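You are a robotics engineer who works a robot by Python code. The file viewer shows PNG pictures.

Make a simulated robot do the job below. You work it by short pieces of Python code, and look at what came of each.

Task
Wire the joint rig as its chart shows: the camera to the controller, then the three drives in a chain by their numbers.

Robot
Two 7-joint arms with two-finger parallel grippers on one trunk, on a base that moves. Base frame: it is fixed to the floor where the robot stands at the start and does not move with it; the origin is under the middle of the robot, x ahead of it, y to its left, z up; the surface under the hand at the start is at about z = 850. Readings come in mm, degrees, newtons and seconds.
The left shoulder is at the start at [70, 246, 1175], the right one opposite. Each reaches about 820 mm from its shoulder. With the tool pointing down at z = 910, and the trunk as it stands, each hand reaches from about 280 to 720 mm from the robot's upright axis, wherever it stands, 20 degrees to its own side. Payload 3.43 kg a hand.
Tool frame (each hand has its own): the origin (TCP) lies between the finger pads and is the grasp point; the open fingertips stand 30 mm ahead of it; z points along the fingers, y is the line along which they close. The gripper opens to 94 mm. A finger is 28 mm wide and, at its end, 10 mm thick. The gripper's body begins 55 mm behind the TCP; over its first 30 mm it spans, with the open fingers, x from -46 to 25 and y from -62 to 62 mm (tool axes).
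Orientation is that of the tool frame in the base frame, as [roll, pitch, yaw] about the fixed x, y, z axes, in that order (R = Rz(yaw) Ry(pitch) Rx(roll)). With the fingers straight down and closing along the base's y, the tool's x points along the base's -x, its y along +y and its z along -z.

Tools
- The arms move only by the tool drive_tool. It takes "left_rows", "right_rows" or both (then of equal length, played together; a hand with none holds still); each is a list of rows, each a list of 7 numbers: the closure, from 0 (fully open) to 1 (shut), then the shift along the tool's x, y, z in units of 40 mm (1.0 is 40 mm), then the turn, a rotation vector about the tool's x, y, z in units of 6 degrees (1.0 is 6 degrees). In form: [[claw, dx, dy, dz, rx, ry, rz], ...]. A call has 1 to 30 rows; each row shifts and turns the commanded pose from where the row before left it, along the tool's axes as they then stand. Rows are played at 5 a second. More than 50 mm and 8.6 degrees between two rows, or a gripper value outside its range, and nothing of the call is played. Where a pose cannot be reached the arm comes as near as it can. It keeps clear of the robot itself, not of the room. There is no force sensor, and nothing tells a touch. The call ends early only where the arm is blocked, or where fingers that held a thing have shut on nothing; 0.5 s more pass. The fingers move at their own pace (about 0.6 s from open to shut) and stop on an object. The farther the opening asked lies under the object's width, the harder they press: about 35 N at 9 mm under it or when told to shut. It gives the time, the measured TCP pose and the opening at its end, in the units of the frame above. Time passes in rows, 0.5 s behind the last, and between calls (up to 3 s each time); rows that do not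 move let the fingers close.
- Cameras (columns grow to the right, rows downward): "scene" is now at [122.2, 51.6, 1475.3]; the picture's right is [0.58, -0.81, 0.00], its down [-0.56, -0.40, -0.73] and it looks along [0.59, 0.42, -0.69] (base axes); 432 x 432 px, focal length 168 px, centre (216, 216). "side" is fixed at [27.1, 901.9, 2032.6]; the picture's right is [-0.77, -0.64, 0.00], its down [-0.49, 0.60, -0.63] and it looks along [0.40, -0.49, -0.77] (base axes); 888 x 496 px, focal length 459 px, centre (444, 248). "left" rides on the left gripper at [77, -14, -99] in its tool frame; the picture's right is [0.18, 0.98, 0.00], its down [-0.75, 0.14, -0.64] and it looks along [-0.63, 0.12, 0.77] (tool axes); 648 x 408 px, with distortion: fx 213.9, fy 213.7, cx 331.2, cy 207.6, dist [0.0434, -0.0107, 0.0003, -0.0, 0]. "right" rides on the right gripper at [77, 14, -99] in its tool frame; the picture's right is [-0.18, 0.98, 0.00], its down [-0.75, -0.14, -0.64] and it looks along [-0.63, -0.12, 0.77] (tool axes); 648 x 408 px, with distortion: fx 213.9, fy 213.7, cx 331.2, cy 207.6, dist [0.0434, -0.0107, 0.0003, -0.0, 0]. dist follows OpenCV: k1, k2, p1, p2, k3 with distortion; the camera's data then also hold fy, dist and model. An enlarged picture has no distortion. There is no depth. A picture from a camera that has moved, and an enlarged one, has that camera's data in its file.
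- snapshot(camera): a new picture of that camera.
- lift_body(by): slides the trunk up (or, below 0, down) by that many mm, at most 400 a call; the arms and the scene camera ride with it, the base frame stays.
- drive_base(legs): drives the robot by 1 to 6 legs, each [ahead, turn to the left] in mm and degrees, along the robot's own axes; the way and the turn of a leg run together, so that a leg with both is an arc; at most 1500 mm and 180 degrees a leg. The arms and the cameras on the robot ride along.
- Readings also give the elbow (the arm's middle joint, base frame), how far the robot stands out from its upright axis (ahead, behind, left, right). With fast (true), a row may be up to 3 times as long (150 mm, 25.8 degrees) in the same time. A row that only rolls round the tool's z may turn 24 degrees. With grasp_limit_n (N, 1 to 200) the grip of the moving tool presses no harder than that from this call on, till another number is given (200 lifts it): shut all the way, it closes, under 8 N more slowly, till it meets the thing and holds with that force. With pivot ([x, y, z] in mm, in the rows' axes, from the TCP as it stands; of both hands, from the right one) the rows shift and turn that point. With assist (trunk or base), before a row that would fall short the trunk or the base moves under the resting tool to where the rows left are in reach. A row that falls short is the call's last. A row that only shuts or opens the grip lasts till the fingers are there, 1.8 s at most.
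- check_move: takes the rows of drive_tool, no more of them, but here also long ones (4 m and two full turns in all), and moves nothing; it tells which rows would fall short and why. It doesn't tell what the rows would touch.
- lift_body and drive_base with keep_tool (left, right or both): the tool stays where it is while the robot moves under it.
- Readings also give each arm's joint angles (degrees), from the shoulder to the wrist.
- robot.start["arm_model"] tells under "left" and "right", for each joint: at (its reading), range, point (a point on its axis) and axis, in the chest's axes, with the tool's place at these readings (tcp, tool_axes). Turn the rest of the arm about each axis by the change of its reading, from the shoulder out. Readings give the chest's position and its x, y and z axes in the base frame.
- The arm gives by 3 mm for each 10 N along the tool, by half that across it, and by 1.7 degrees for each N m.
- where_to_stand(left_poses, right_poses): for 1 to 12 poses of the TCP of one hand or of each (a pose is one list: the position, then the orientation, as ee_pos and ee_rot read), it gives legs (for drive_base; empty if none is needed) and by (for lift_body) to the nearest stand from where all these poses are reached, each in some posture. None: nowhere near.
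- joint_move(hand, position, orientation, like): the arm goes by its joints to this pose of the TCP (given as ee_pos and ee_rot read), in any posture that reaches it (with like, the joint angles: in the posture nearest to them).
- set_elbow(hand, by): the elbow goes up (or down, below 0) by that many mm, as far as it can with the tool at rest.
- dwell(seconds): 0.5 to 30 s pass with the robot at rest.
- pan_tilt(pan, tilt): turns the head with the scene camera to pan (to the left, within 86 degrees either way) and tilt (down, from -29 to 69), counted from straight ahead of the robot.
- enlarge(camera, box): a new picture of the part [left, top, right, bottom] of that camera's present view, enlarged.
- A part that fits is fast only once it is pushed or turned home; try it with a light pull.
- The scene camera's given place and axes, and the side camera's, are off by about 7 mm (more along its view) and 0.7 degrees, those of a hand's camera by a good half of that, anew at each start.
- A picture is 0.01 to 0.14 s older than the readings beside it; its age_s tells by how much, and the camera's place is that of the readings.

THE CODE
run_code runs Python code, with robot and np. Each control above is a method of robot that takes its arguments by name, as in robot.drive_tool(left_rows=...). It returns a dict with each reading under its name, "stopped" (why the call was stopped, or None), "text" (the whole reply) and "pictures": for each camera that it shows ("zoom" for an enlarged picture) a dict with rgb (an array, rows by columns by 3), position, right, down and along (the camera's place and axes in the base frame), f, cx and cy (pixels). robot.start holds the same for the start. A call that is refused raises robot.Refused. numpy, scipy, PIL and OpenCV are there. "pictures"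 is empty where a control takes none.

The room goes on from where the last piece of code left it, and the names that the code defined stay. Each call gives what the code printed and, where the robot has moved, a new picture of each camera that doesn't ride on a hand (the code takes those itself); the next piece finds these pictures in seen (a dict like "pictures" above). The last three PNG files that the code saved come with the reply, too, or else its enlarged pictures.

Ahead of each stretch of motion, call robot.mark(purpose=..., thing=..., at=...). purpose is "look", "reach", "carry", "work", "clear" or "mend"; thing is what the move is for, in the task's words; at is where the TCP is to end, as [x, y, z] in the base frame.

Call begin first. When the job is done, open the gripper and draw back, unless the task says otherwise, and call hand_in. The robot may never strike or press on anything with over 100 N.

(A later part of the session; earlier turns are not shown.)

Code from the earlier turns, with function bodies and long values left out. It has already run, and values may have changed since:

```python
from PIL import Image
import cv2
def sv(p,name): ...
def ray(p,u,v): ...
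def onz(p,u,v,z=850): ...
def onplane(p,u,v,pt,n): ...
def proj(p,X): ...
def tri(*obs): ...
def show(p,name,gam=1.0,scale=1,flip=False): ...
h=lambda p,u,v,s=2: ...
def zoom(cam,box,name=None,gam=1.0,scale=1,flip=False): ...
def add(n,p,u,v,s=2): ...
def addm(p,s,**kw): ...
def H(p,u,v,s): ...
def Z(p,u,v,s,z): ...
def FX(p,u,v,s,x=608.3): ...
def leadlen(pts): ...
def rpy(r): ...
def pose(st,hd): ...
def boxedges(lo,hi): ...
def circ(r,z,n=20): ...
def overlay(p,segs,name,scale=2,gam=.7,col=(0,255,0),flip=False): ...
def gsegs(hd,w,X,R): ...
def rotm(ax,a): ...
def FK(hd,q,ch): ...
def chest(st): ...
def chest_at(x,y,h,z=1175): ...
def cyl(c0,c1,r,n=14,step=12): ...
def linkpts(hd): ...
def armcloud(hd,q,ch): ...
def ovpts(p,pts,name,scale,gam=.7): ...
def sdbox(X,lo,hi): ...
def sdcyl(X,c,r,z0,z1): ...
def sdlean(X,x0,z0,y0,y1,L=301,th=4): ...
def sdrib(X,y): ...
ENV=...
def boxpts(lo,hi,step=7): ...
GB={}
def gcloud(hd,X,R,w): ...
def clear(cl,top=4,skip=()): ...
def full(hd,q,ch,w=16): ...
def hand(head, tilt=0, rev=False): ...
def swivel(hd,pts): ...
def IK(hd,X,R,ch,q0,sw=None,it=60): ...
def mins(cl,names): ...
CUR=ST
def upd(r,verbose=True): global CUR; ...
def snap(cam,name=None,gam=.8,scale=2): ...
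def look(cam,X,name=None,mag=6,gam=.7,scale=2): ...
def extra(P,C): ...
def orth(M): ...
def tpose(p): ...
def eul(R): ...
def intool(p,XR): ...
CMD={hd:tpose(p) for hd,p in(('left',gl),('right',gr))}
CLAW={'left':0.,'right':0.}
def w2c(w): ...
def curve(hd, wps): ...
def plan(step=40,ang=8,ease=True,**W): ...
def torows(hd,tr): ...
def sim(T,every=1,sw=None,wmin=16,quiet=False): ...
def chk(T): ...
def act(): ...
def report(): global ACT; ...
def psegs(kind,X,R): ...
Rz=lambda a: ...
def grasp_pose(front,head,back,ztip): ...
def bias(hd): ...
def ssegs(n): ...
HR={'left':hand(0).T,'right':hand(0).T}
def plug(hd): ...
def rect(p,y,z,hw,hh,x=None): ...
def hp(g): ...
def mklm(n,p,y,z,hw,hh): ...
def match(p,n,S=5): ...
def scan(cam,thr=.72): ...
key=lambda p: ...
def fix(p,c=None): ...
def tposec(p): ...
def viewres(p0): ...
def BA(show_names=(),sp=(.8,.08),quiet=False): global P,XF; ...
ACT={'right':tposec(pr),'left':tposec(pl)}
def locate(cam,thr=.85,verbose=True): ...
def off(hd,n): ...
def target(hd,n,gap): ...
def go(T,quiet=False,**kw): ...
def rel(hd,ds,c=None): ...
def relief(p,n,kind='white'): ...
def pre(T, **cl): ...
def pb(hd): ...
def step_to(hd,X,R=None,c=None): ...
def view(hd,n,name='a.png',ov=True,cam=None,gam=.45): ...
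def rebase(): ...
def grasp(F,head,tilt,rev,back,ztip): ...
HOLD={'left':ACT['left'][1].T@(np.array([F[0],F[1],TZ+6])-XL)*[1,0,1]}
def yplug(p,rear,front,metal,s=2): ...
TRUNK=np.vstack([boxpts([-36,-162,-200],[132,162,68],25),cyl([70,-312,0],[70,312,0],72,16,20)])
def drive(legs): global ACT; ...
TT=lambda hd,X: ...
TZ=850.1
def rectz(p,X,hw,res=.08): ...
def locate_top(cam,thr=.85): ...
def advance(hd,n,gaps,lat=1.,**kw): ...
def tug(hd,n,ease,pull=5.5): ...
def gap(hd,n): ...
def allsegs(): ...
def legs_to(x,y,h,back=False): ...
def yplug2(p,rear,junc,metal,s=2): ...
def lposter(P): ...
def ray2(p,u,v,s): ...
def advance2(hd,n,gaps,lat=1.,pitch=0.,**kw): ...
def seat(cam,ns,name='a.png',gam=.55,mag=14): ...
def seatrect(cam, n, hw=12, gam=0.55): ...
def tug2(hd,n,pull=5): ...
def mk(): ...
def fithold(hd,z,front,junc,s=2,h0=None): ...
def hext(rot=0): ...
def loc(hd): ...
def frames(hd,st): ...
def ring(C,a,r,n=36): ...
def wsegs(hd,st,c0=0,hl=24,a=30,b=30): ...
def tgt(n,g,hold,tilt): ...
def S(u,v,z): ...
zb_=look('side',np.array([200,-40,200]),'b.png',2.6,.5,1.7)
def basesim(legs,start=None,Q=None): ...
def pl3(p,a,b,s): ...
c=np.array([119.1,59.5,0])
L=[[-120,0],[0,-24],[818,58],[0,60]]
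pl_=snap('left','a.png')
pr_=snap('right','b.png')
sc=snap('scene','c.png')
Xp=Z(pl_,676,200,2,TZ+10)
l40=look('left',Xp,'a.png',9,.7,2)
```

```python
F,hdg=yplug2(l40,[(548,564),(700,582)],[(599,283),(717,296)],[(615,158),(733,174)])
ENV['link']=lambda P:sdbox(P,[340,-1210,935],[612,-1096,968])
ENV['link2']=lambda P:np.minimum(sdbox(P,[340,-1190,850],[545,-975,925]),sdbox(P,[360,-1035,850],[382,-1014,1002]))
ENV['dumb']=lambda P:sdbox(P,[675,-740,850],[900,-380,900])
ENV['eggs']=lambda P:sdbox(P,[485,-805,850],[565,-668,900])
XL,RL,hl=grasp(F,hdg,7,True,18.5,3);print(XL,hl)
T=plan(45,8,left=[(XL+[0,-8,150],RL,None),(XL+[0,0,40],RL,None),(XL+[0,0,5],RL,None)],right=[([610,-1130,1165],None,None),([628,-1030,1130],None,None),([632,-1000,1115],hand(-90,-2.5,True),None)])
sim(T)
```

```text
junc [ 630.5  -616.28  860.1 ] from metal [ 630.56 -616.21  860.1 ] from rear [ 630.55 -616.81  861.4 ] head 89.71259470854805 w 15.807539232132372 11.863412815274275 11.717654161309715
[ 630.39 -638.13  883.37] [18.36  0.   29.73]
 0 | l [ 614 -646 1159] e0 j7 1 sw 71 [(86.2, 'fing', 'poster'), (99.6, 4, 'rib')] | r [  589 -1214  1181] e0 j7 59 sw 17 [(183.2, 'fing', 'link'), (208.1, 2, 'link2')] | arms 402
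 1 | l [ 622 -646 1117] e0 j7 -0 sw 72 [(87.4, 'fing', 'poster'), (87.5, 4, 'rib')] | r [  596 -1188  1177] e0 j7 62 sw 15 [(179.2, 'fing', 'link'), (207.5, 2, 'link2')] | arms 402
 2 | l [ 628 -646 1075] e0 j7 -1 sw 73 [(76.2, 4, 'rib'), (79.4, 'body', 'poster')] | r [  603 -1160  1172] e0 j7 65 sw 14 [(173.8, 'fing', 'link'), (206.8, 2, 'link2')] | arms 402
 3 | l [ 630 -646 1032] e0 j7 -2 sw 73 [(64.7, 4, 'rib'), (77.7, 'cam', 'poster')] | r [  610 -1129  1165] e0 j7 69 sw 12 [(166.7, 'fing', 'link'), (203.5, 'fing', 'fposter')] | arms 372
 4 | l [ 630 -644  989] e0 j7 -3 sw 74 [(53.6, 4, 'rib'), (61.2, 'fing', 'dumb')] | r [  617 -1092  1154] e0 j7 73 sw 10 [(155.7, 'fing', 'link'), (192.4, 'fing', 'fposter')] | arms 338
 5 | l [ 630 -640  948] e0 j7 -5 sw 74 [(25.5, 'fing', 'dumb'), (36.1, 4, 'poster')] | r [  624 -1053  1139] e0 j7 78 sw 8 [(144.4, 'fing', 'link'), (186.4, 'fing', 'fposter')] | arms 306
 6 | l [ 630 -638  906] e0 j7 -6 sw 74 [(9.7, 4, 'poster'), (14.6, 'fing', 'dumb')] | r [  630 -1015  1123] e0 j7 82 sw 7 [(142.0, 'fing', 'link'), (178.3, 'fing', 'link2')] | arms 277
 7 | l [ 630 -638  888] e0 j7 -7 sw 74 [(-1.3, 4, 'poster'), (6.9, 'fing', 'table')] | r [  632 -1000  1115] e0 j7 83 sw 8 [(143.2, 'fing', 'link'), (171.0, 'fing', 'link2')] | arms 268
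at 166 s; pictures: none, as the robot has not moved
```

```python
ch=chest(CUR)
for sw in(70,50,40,30):
    q,e=IK('left',*CMD['left'],ch,np.array(CUR['left_joint angles']),sw);print(sw,round(e),q,FK('left',q,ch)[2][3])
robot.mark(purpose='reach',thing='third yellow lead, plug for DRIVE 3 IN',at=[float(v) for v in XL])
q,e=IK('left',*CMD['left'],ch,np.array(CUR['left_joint angles']),38);by=float(FK('left',q,ch)[2][3][2]-CUR['left_elbow'][2]);print(by)
r=upd(robot.set_elbow(hand='left',by=round(by)));print([l for l in r['text'].split('\n') if l.split(':')[0] not in r]);report()
T=plan(45,8,left=[(XL+[0,-8,150],RL,None),(XL+[0,0,45],RL,None),(XL+[0,0,8],RL,None)],right=[([610,-1130,1165],None,None),([628,-1020,1120],None,None),([632,-985,1095],hand(-90,-2.5,True),None)])
for k in T: T[k].append(T[k][-1])
sim(T);chk(T)
```

```text
70 0 [ 131.87   40.79   69.19   95.49  -19.71 -125.04    0.85] [ 382.38 -424.57 1326.32]
50 0 [ 148.46   32.4    46.8    95.5   -15.16 -107.91  -16.12] [ 349.13 -455.08 1383.32]
40 0 [ 154.53   26.57   37.62   95.5   -10.82 -101.09  -24.14] [ 333.41 -478.28 1406.68]
30 0 [159.26  20.02  29.56  95.5   -5.28 -95.41 -32.11] [ 318.93 -505.9  1425.63]
85.84130579443445
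stopped: None t 167.8 base [118.2, -830.6, -1.2] chest [119.6, -830.6, 1175.7]
  left [609.3, -644.8, 1183.8] [179.9, -6.8, 85.8] w 30.0 q [154.8, 26.3, 37.4, 95.5, -10.5, -100.9, -24.4] sw 40
  right [585.3, -1227.2, 1181.8] [-179.9, 0.1, -90.2] w 29.7 q [169.5, 18.0, -7.8, 93.8, 137.8, 87.5, 56.8] sw 18
[]
  act left [ 610.4  -644.47 1183.47] err [ 0.74  1.72 -0.94] rot err [-0.08  0.06  0.09] [(92.1, 'fing', 'poster'), (123.3, 4, 'rib')]
  act right [  583.8  -1227.08  1183.16] err [-0.87  1.15  0.27] rot err [-0.12  0.2  -0.05] [(184.5, 'fing', 'link'), (208.0, 2, 'link2')]
 0 | l [ 614 -646 1161] e0 j7 -24 sw 40 [(86.3, 'fing', 'poster'), (117.6, 4, 'rib')] | r [  589 -1216  1182] e0 j7 58 sw 17 [(183.9, 'fing', 'link'), (207.8, 2, 'link2')] | arms 396
 1 | l [ 621 -646 1122] e0 j7 -24 sw 40 [(87.0, 'fing', 'poster'), (99.1, 'body', 'poster')] | r [  595 -1193  1179] e0 j7 61 sw 16 [(180.8, 'fing', 'link'), (207.4, 2, 'link2')] | arms 395
 2 | l [ 627 -646 1083] e0 j7 -24 sw 40 [(81.3, 'body', 'poster'), (93.4, 'fing', 'poster')] | r [  602 -1168  1174] e0 j7 64 sw 14 [(175.8, 'fing', 'link'), (206.8, 2, 'link2')] | arms 394
 3 | l [ 630 -646 1044] e0 j7 -24 sw 39 [(78.7, 'body', 'poster'), (81.5, 'cam', 'poster')] | r [  608 -1138  1167] e0 j7 68 sw 13 [(169.0, 'fing', 'link'), (206.2, 2, 'link2')] | arms 377
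 4 | l [ 630 -645 1005] e0 j7 -24 sw 39 [(73.2, 'cam', 'poster'), (75.9, 'fing', 'dumb')] | r [  615 -1103  1157] e0 j7 72 sw 11 [(158.8, 'fing', 'link'), (195.5, 'fing', 'fposter')] | arms 344
 5 | l [ 630 -642  971] e0 j7 -24 sw 39 [(44.0, 'fing', 'dumb'), (58.6, 'fing', 'eggs')] | r [  621 -1067  1143] e0 j7 76 sw 9 [(145.4, 'fing', 'link'), (187.2, 'fing', 'fposter')] | arms 313
 6 | l [ 630 -639  939] e0 j7 -24 sw 38 [(21.2, 'fing', 'dumb'), (45.3, 'fing', 'eggs')] | r [  626 -1032  1126] e0 j7 81 sw 7 [(137.8, 'fing', 'link'), (180.3, 'fing', 'link2')] | arms 283
 7 | l [ 630 -638  905] e0 j7 -24 sw 37 [(14.6, 'fing', 'dumb'), (23.8, 'fing', 'table')] | r [ 631 -998 1107] e0 j7 85 sw 7 [(137.6, 'fing', 'link'), (163.0, 'fing', 'link2')] | arms 255
 8 | l [ 630 -638  891] e0 j7 -24 sw 37 [(9.9, 'fing', 'table'), (14.5, 'fing', 'dumb')] | r [ 632 -985 1095] e0 j7 86 sw 7 [(137.7, 'fing', 'link'), (152.6, 'fing', 'link2')] | arms 246
 9 | l [ 630 -638  891] e0 j7 -24 sw 37 [(9.9, 'fing', 'table'), (14.5, 'fing', 'dumb')] | r [ 632 -985 1095] e0 j7 86 sw 7 [(137.7, 'fing', 'link'), (152.6, 'fing', 'link2')] | arms 246
every row is in reach
at 168 s; pictures: scene, side
```

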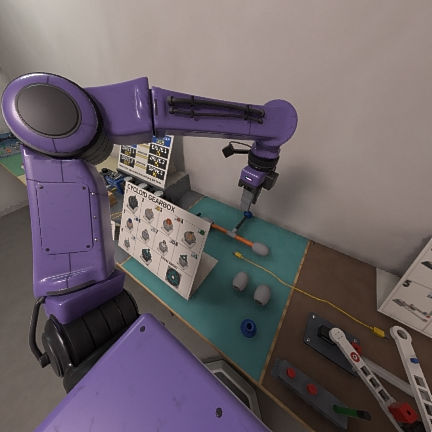

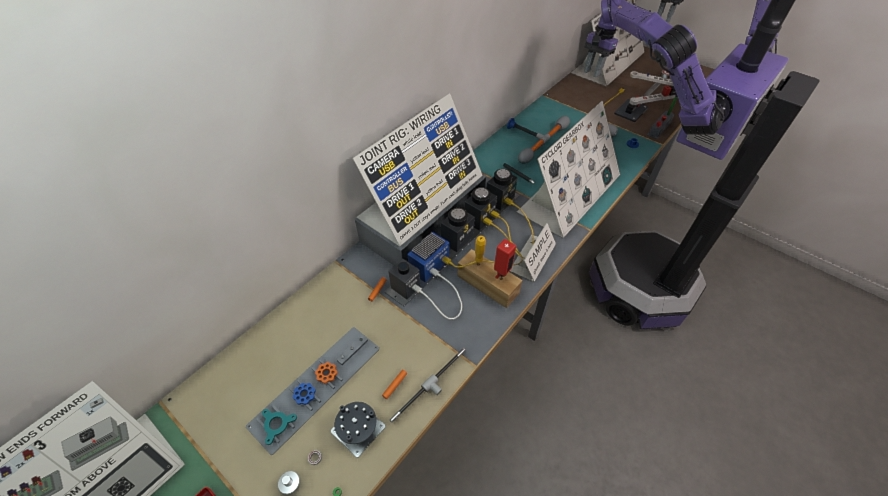

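```python
r=go(T)
l41=look('left',np.array([F[0],F[1]-5,TZ+8]),None,3.5)
overlay(l41,psegs('yellow',np.array([F[0],F[1],TZ+6]),Rz(hdg)),'a.png',1.3,.7)
show(l41,'b.png',.7,2)
```

```text
stopped: None t 170.5 base [118.1, -830.6, -1.2] chest [119.5, -830.6, 1175.8]
  left [630.3, -638.1, 889.9] [179.9, -6.7, 89.6] w 30.0 q [123.5, 21.7, 28.3, 99.2, -45.6, -58.0, -24.6] sw 36
  right [635.0, -985.7, 1094.1] [179.9, 2.4, -89.7] w 29.7 q [149.6, 10.5, 24.9, 93.5, 138.5, 73.7, 95.0] sw 21
  act left [ 630.34 -636.3   889.04] err [-0.05  1.82 -2.33] rot err [-0.28 -0.    0.05] [(9.4, 'fing', 'table'), (15.3, 'fing', 'dumb')]
  act right [ 633.   -985.71 1094.96] err [ 1.   -0.71 -0.04] rot err [-0.06  0.1   0.1 ] [(138.7, 'fing', 'link'), (154.5, 'fing', 'link2')]
at 170 s; pictures: scene, side, a.png, b.png
```

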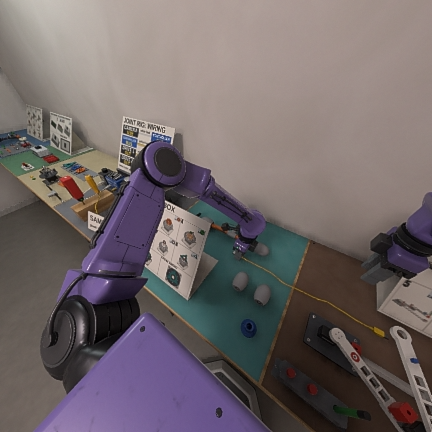

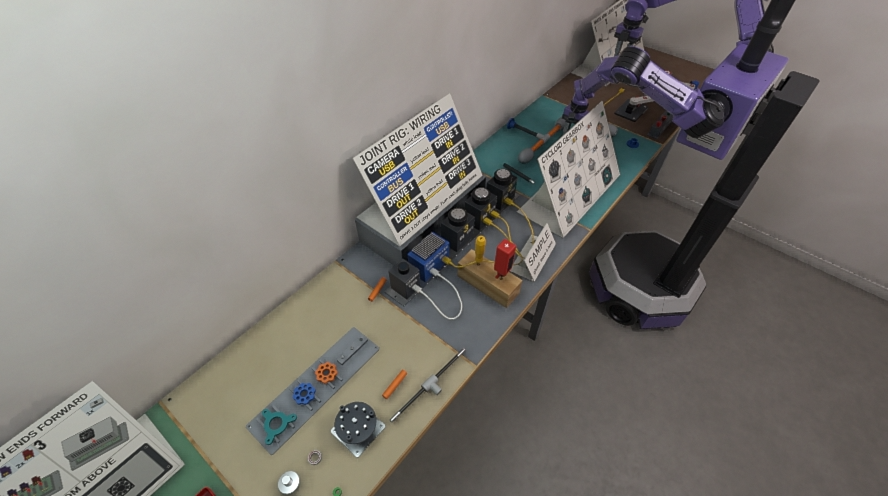

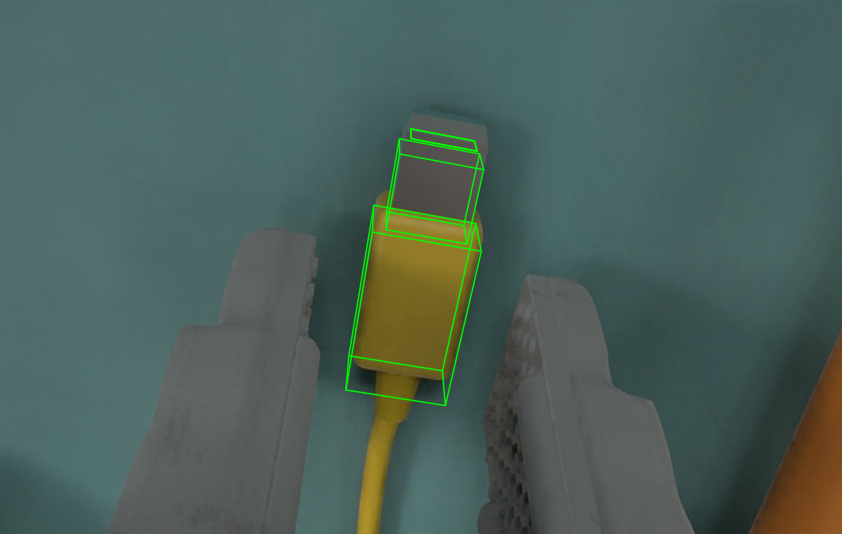

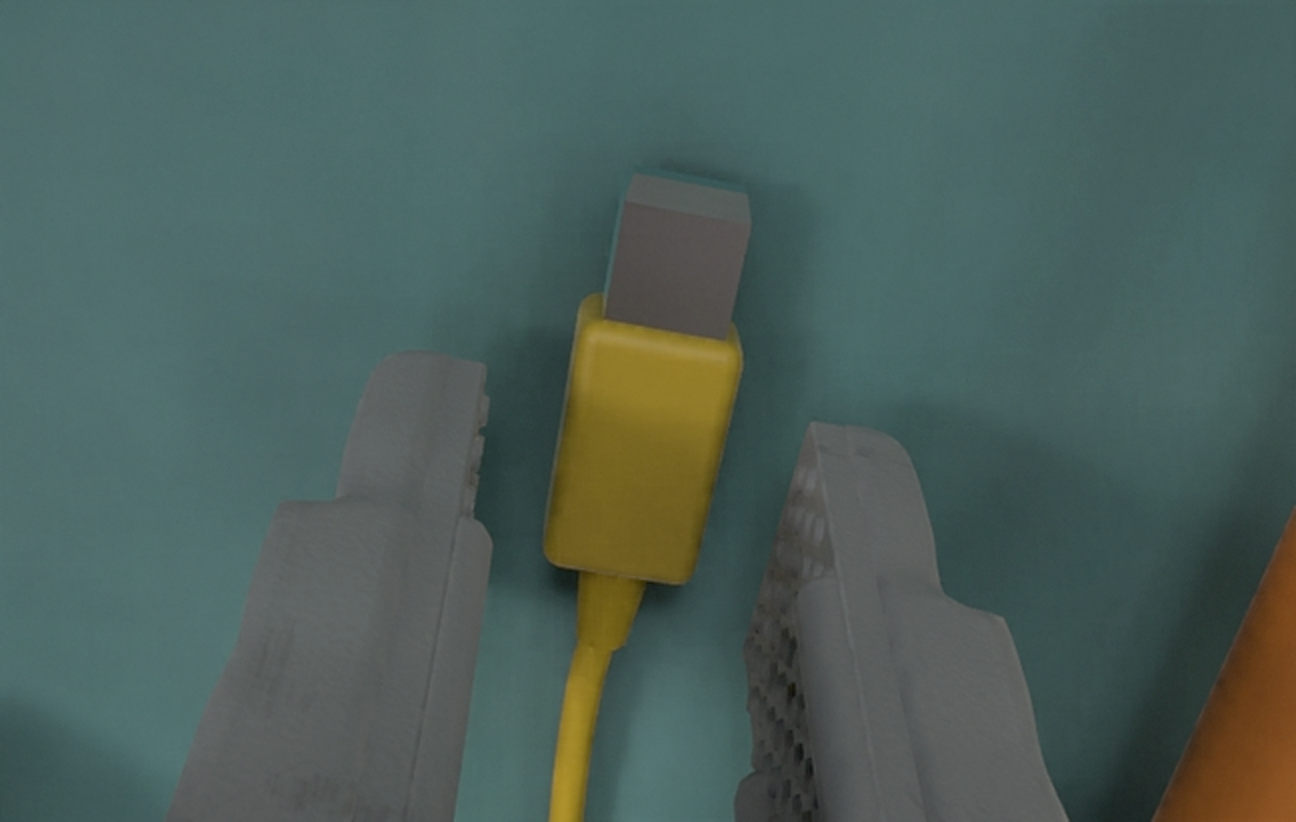

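```python
F,h2=yplug2(l41,[(543,563),(692,587)],[(604,319),(727,340)],[(624,200),(751,224)])
XL,RL,hl=grasp(F,hdg,7,True,18.5,3)
w=step_to('left',XL,RL);w=((2*w[0]+XL)/3,w[1],w[2])
r=go({'left':[w,w,(w[0],w[1],1.)]})
HOLD['left']=ACT['left'][1].T@(np.array([F[0],F[1],TZ+6])-ACT['left'][0])*[1,0,1];HR['left']=hand(0,7,True).T;print(HOLD)
l42=look('left',np.array([F[0],F[1]-5,TZ+8]),None,4)
overlay(l42,psegs('yellow',*plug('left')),'a.png',1.3,.7)
T=plan(36,8,left=[(CMD['left'][0]+[0,15,55],RL,None),([638,-515,1015],hand(90,7,True),None)],right=[([632,-960,1050],None,None),([632,-935,985],hand(-90,-2.5,True),None)])
for k in T: T[k].append(T[k][-1])
sim(T)
```

```text
junc [ 630.76 -612.86  860.1 ] from metal [ 630.67 -612.77  860.1 ] from rear [ 630.67 -612.84  861.4 ] head 89.9619319767481 w 15.435410460309498 11.718531716161564 11.635886055328315
stopped: None t 171.7 base [118.1, -830.6, -1.2] chest [119.4, -830.8, 1175.8]
  left [630.6, -638.2, 883.6] [179.9, -6.7, 89.6] w 14.7 q [122.6, 21.5, 28.1, 98.7, -46.1, -57.3, -24.9] sw 36
  right [635.1, -985.6, 1094.0] [179.9, 2.4, -89.7] w 29.7 q [149.5, 10.5, 24.9, 93.5, 138.6, 73.7, 95.0] sw 21
  act left [ 630.99 -635.17  882.42] err [ 0.31  0.75 -2.51] rot err [-0.28  0.06  0.12] [(3.1, 'fing', 'table'), (22.5, 'fing', 'dumb')]
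  act right [ 633.11 -985.59 1094.88] err [ 1.11 -0.59 -0.12] rot err [-0.04  0.1   0.09] [(138.3, 'fing', 'link'), (153.6, 'fing', 'link2')]
{'left': array([19.08, -0.  , 28.75])}
 0 | l [ 631 -633  903] e0 j7 -25 sw 36 [(21.2, 'fing', 'dumb'), (22.0, 'fing', 'table')] | r [ 632 -976 1080] e0 j7 98 sw 21 [(135.2, 'fing', 'link'), (139.2, 'fing', 'link2')] | arms 234
 1 | l [ 631 -624  933] e0 j7 -26 sw 37 [(26.4, 'fing', 'dumb'), (51.6, 'fing', 'table')] | r [ 632 -963 1056] e0 j7 101 sw 21 [(117.8, 'fing', 'link2'), (133.4, 'fing', 'link')] | arms 226
 2 | l [ 631 -606  958] e0 j7 -28 sw 38 [(37.0, 'fing', 'dumb'), (70.6, 4, 'rib')] | r [ 632 -953 1035] e0 j7 103 sw 20 [(100.8, 'fing', 'link2'), (135.0, 'fing', 'link')] | arms 236
 3 | l [ 633 -581  977] e0 j7 -30 sw 40 [(51.0, 'fing', 'dumb'), (65.5, 'body', 'poster')] | r [ 632 -947 1019] e0 j7 105 sw 20 [(89.8, 'fing', 'link2'), (137.9, 'fing', 'link')] | arms 258
 4 | l [ 635 -554  993] e0 j7 -33 sw 42 [(61.4, 'body', 'poster'), (65.0, 'fing', 'dumb')] | r [ 632 -942 1005] e0 j7 106 sw 20 [(81.7, 'fing', 'link2'), (124.0, 'fing', 'table')] | arms 285
 5 | l [ 637 -527 1008] e0 j7 -36 sw 43 [(61.6, 'body', 'poster'), (74.9, 5, 'poster')] | r [ 632 -937  991] e0 j7 107 sw 20 [(75.8, 'fing', 'link2'), (110.5, 'fing', 'table')] | arms 306
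 6 | l [ 638 -515 1015] e0 j7 -37 sw 44 [(62.5, 'body', 'poster'), (76.7, 5, 'poster')] | r [ 632 -935  985] e0 j7 108 sw 20 [(73.8, 'fing', 'link2'), (104.4, 'fing', 'table')] | arms 316
 7 | l [ 638 -515 1015] e0 j7 -37 sw 44 [(62.5, 'body', 'poster'), (76.7, 5, 'poster')] | r [ 632 -935  985] e0 j7 108 sw 20 [(73.8, 'fing', 'link2'), (104.4, 'fing', 'table')] | arms 316
at 172 s; pictures: scene, side, a.png
```

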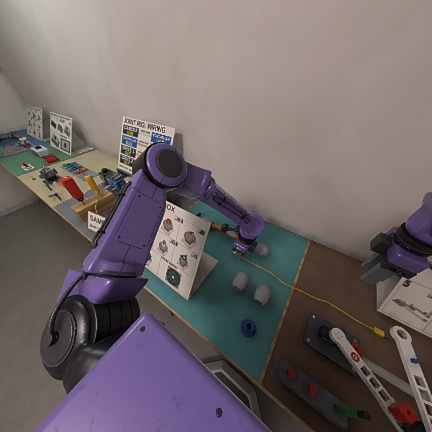

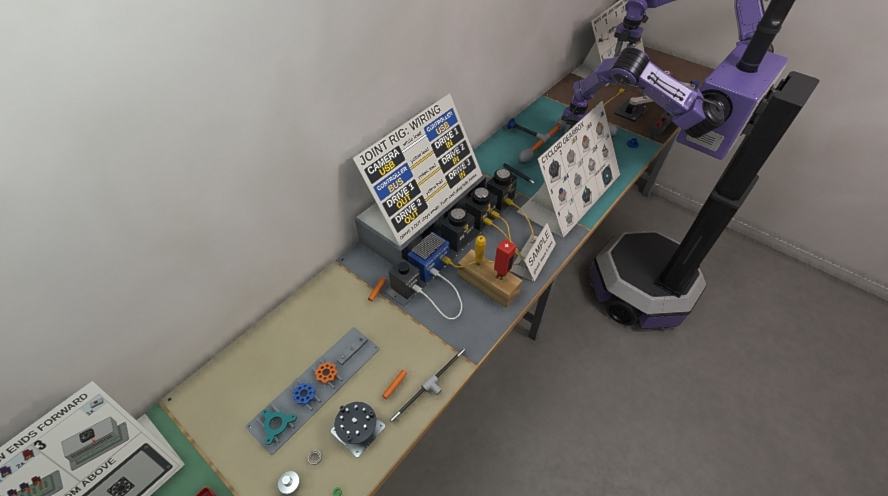

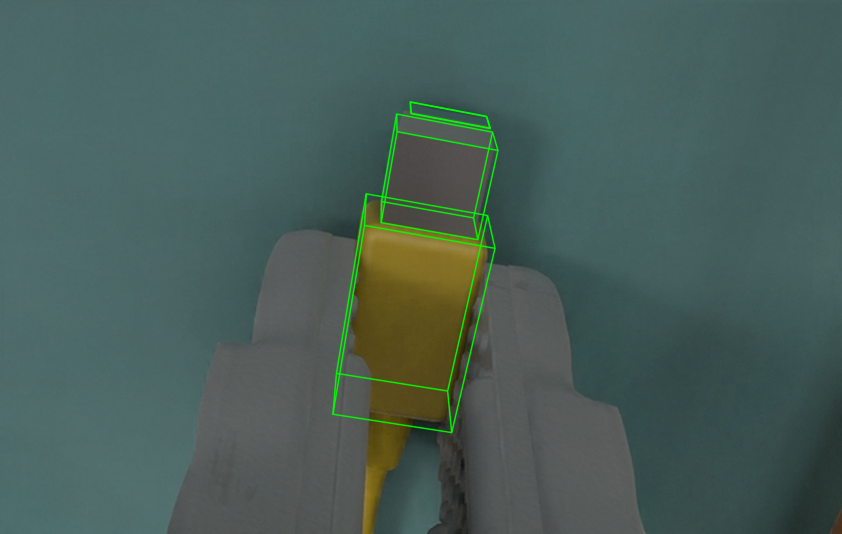

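```python
robot.mark(purpose='carry',thing='third yellow lead, drawn clear of the linkage',at=[638,-515,1015])
r=go(T)
pr_=snap('right','b.png',.7,1.3)
def findy(p,Xg,rad=60):
    a=p['rgb'].astype(int);m=((a[:,:,0]>1.7*a[:,:,2]+8)&(a[:,:,1]>1.45*a[:,:,2]+8)&(a[:,:,1]>.72*a[:,:,0])).astype(np.uint8)
    d=cv2.distanceTransform(m,cv2.DIST_L2,3);d=cv2.GaussianBlur(d,(0,0),3);v,u=np.unravel_index(d.argmax(),d.shape);return Z(p,u,v,1,TZ+11)
Xp=findy(pr_,None);print(Xp)
r43=look('right',Xp+[0,-5,0],'a.png',5)
look('scene',np.array([630,-800,900]),'c.png',2,.7,2);
```

```text
stopped: None t 174.0 base [118.1, -830.6, -1.2] chest [119.4, -830.6, 1175.9]
  left [639.1, -516.6, 1014.1] [-180.0, -6.9, 89.7] w 14.7 q [143.2, 39.3, 21.9, 100.3, -36.9, -77.1, -37.3] sw 44
  right [631.7, -933.4, 985.0] [179.9, 2.4, -89.7] w 29.7 q [137.0, 3.5, 27.0, 94.5, 140.4, 56.9, 108.1] sw 20
  act left [ 638.39 -515.22 1013.42] err [ 0.39 -0.22 -1.58] rot err [-0.11  0.09 -0.04] [(62.6, 'body', 'poster'), (76.8, 5, 'poster')]
  act right [ 630.35 -934.61  985.5 ] err [-1.65  0.39  0.5 ] rot err [-0.17  0.09  0.07] [(73.8, 'fing', 'link2'), (104.7, 'fing', 'table')]
[ 629.48 -974.16  861.1 ]
at 174 s; pictures: scene, side, b.png, a.png, c.png
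```

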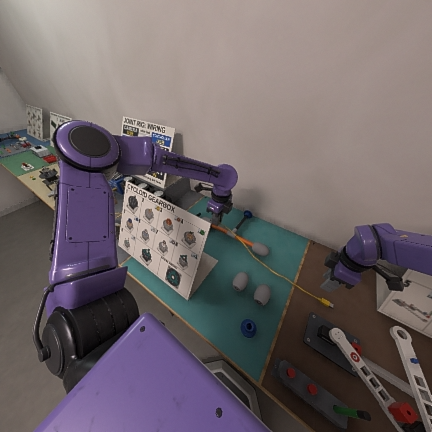

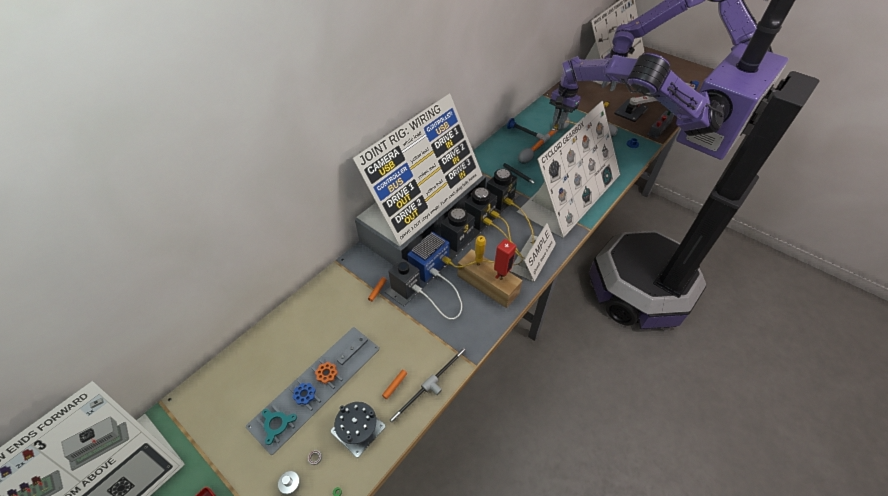

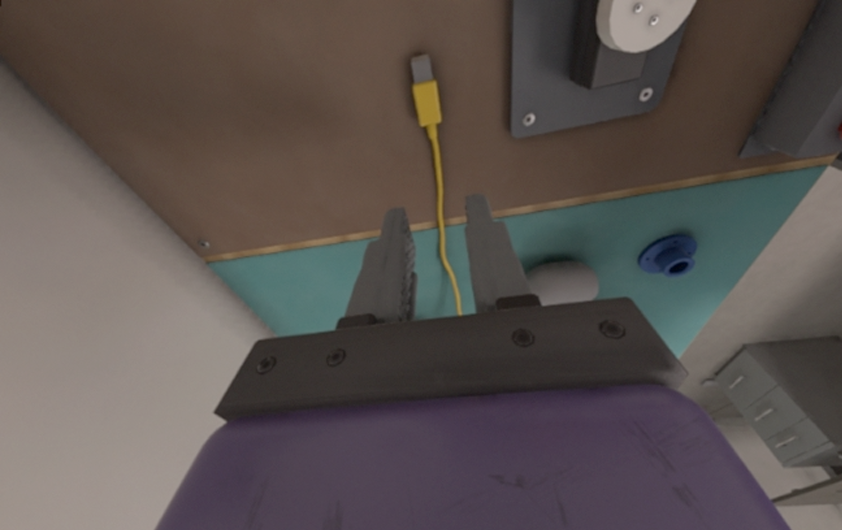

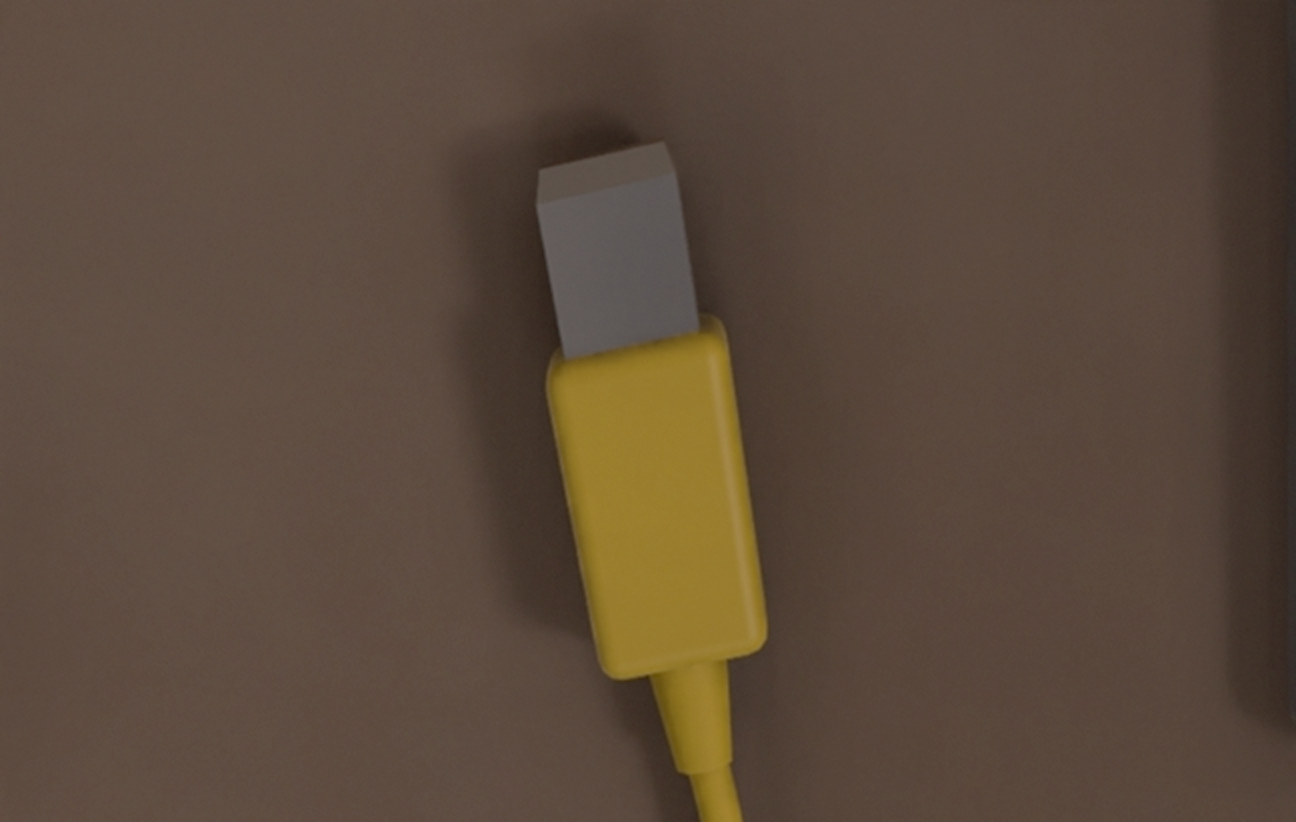

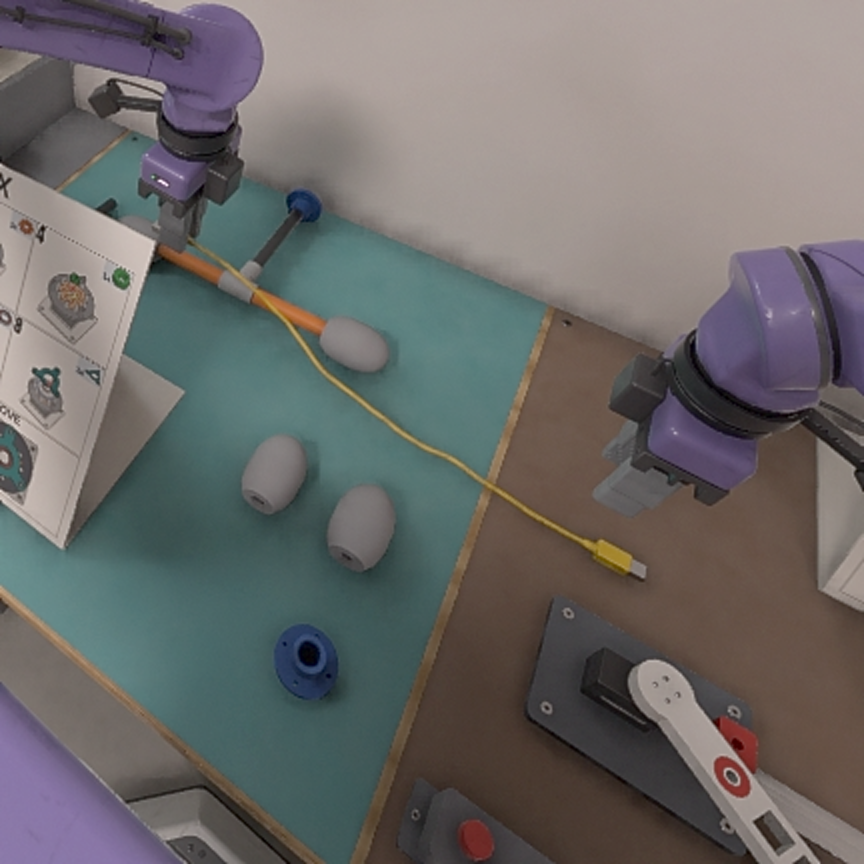

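```python
F,hdr=yplug2(r43,[(603,683),(770,650)],[(566,358),(699,330)],[(537,205),(674,173)])
XR,RR,hr=grasp(F,hdr,-2.5,True,24.8,5.3);print(XR,hr)
T=plan(40,8,right=[(XR+[0,4,45],RR,None),(XR+[0,0,5],RR,None)]);T['right'].append(T['right'][-1]);sim(T)
sim({'right':[(XR,RR,.68)]})
zz=look('scene',np.array([600,-1060,1000]),'a.png',1.6,.7,2)
cl=full('right',CUR['right_joint angles'],chest(CUR),30)
im=np.array(Image.open('a.png'))
for u,v in proj(fix(zz),cl['cam'])*2: cv2.circle(im,(int(u),int(v)),1,(0,255,0),-1)
Image.fromarray(im).save('a.png');print(GB['right']['cam'].min(0),GB['right']['cam'].max(0))
```

```text
junc [ 629.86 -983.55  860.1 ] from metal [ 629.9  -983.79  860.1 ] from rear [ 629.9  -983.32  861.4 ] head -90.11868637734673 w 15.934666252369881 11.710125897485959 11.635179780858508
[ 629.9  -960.05  885.87] [24.78 -0.   28.72]
 0 | r [ 631 -943  968] e0 j7 109 sw 21 [(65.1, 'fing', 'link2'), (86.9, 'fing', 'table')] | arms 325
 1 | r [ 630 -955  937] e0 j7 110 sw 21 [(55.7, 'fing', 'link2'), (56.8, 'fing', 'table')] | arms 340
 2 | r [ 630 -959  905] e0 j7 111 sw 20 [(24.8, 'fing', 'table'), (50.1, 'cam', 'link')] | arms 350
 3 | r [ 630 -960  891] e0 j7 112 sw 20 [(10.3, 'fing', 'table'), (39.8, 'cam', 'link')] | arms 353
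 4 | r [ 630 -960  891] e0 j7 112 sw 20 [(10.3, 'fing', 'table'), (39.8, 'cam', 'link')] | arms 353
 0 | r [ 630 -960  886] e0 j7 112 sw 20 [(5.3, 'fing', 'table'), (36.4, 'cam', 'link')] | arms 353
[  32.34   -3.83 -131.52] [104.84  31.56 -89.91]
at 174 s; pictures: a.png
```

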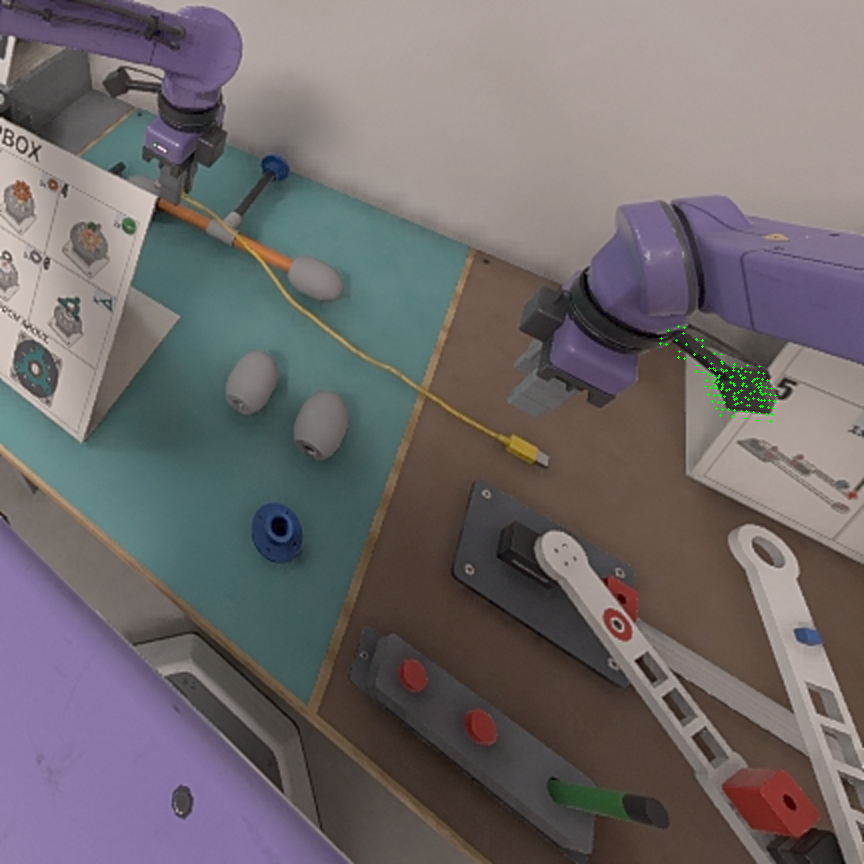

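```python
robot.mark(purpose='reach',thing='third yellow lead, plug for DRIVE 2 OUT',at=[float(v) for v in XR])
r=go(T)
r44=look('right',np.array([F[0],F[1]+5,TZ+8]),'b.png',3.5)
overlay(r44,psegs('yellow',np.array([F[0],F[1],TZ+6]),Rz(hdr)),'a.png',1.3,.7)
```

```text
stopped: None t 175.3 base [118.1, -830.6, -1.2] chest [118.6, -830.7, 1176.5]
  left [639.2, -516.9, 1013.8] [-179.9, -7.0, 90.1] w 14.7 q [143.0, 39.2, 21.9, 100.3, -36.9, -77.0, -37.1] sw 44
  right [628.3, -959.4, 890.6] [179.9, 2.4, -89.7] w 29.7 q [126.3, 2.9, 22.0, 94.5, 140.3, 43.5, 111.5] sw 20
  act left [ 639.44 -514.04 1012.24] err [ 1.44  0.96 -2.76] rot err [-0.05  0.14  0.28] [(61.8, 'body', 'poster'), (75.8, 5, 'poster')]
  act right [ 627.39 -959.53  891.36] err [-2.51  0.52  0.49] rot err [-0.13  0.11  0.21] [(10.2, 'fing', 'table'), (39.5, 'body', 'link2')]
at 175 s; pictures: scene, side, b.png, a.png
```

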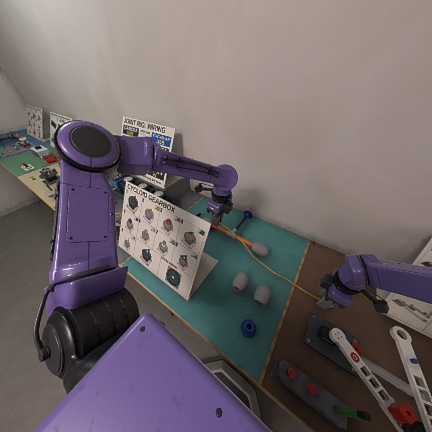

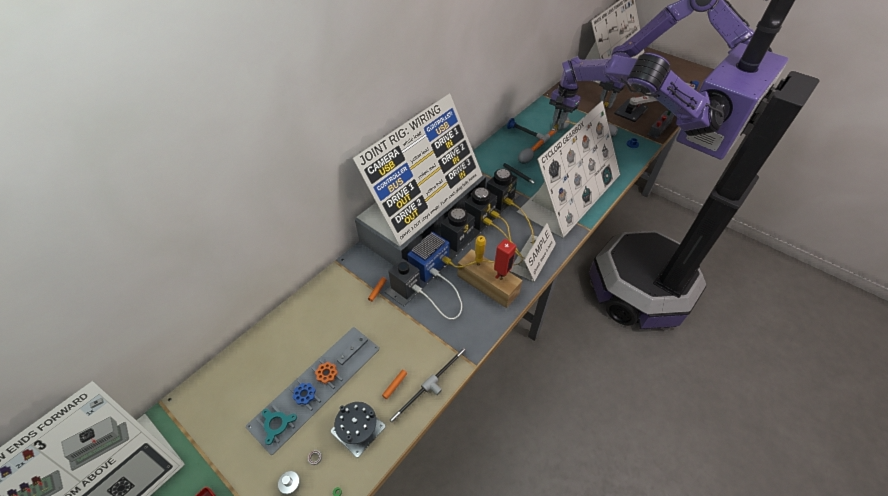

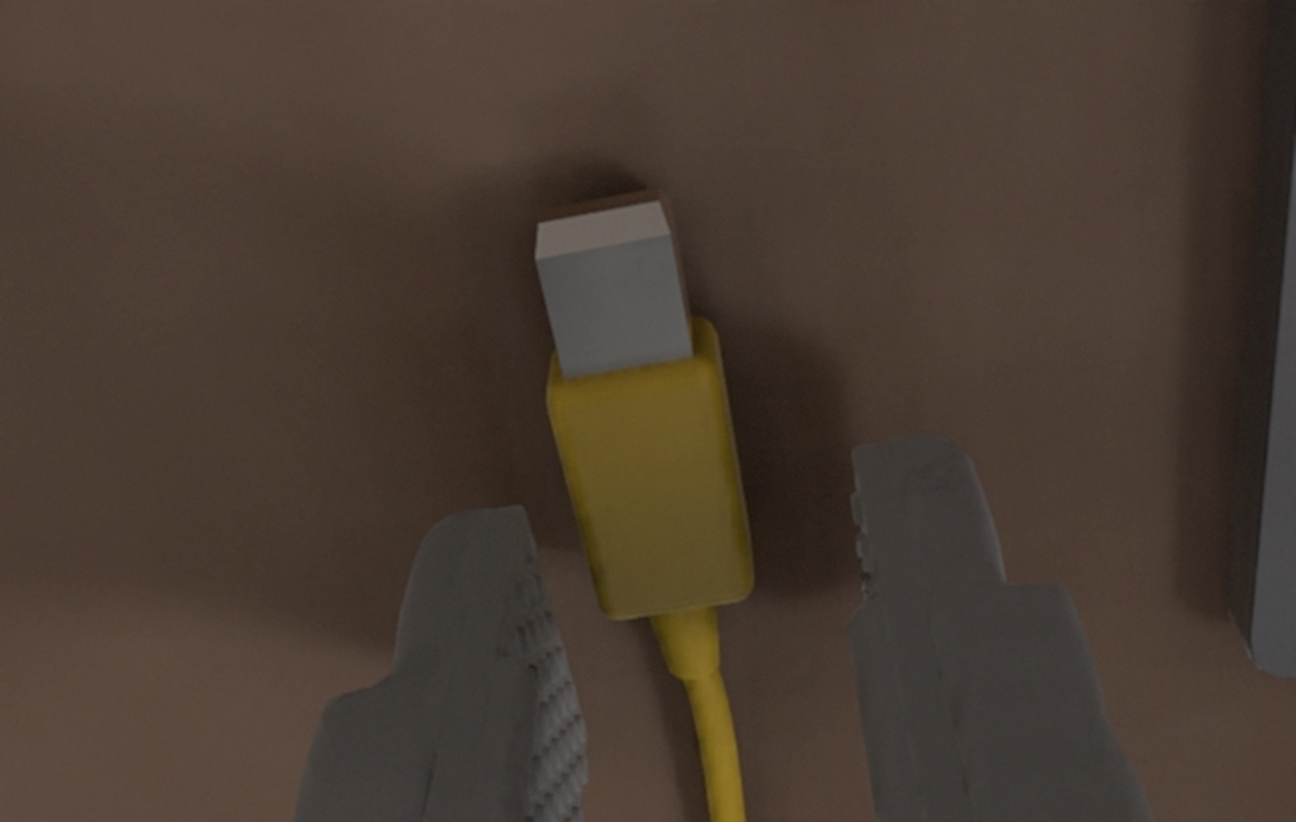

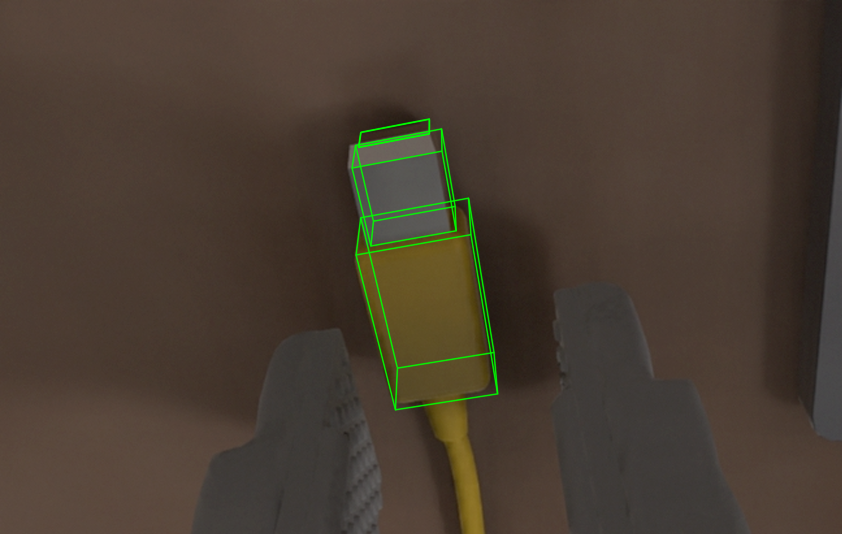

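```python
HR['right']=hand(0,-2.5,True).T
F,h2=yplug2(r44,[(605,622),(755,597)],[(564,378),(693,356)],[(536,260),(670,234)])
hf=fithold('right',r44,[(536,260),(670,234)],[(564,378),(693,356)],h0=[24,0,34])
hg=ACT['right'][1].T@(np.array([F[0],F[1],TZ+6])-ACT['right'][0]);print(hg)
hm=(hf+hg)/2;d=ACT['right'][1]@(hm-np.array([24.9,0,28.6]));print(d)
w=(CMD['right'][0]+d,CMD['right'][1],CLAW['right'])
r=go({'right':[w,w,(w[0],w[1],1.)]})
HOLD['right']=ACT['right'][1].T@(np.array([F[0],F[1],TZ+6])-ACT['right'][0])*[1,0,1];print(HOLD)
r45=look('right',plug('right')[0],'a.png',7,.5,2)
l45=look('left',plug('left')[0],'b.png',7,.6,2)
```

```text
junc [ 630.5  -983.61  860.1 ] from metal [ 630.47 -983.71  860.1 ] from rear [ 630.47 -983.68  861.4 ] head -89.96339414401113 w 15.32190735992603 11.797563090332762 11.654422950307834
hold [25.35 -3.19 34.67  0.1  -0.47 -0.25] sd [0.28 0.11 0.64 0.75 0.75 0.29] res [-0.2  -0.29  0.1   0.09  0.42  0.25 -0.32 -0.04]
[25.52 -3.14 34.22]
[ 3.15 -0.29 -5.87]
stopped: None t 176.4 base [118.1, -830.6, -1.2] chest [118.4, -830.6, 1176.5]
  left [639.1, -516.8, 1013.8] [-179.9, -7.0, 90.1] w 14.7 q [143.0, 39.2, 21.9, 100.3, -36.9, -77.0, -37.1] sw 44
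  right [629.6, -960.6, 883.7] [180.0, 2.5, -90.2] w 14.9 q [125.0, 2.7, 21.9, 93.3, 140.2, 43.3, 111.8] sw 20
  act left [ 639.35 -513.94 1012.24] err [ 1.35  1.06 -2.76] rot err [-0.05  0.14  0.27] [(61.6, 'body', 'poster'), (75.6, 5, 'poster')]
  act right [ 629.59 -958.99  885.24] err [-3.47  1.35  0.24] rot err [ 0.02  0.23 -0.21] [(4.0, 'fing', 'table'), (36.7, 'cam', 'link')]
{'left': array([19.08, -0.  , 28.75]), 'right': array([25.87, -0.  , 28.02])}
at 176 s; pictures: scene, side, a.png, b.png
```

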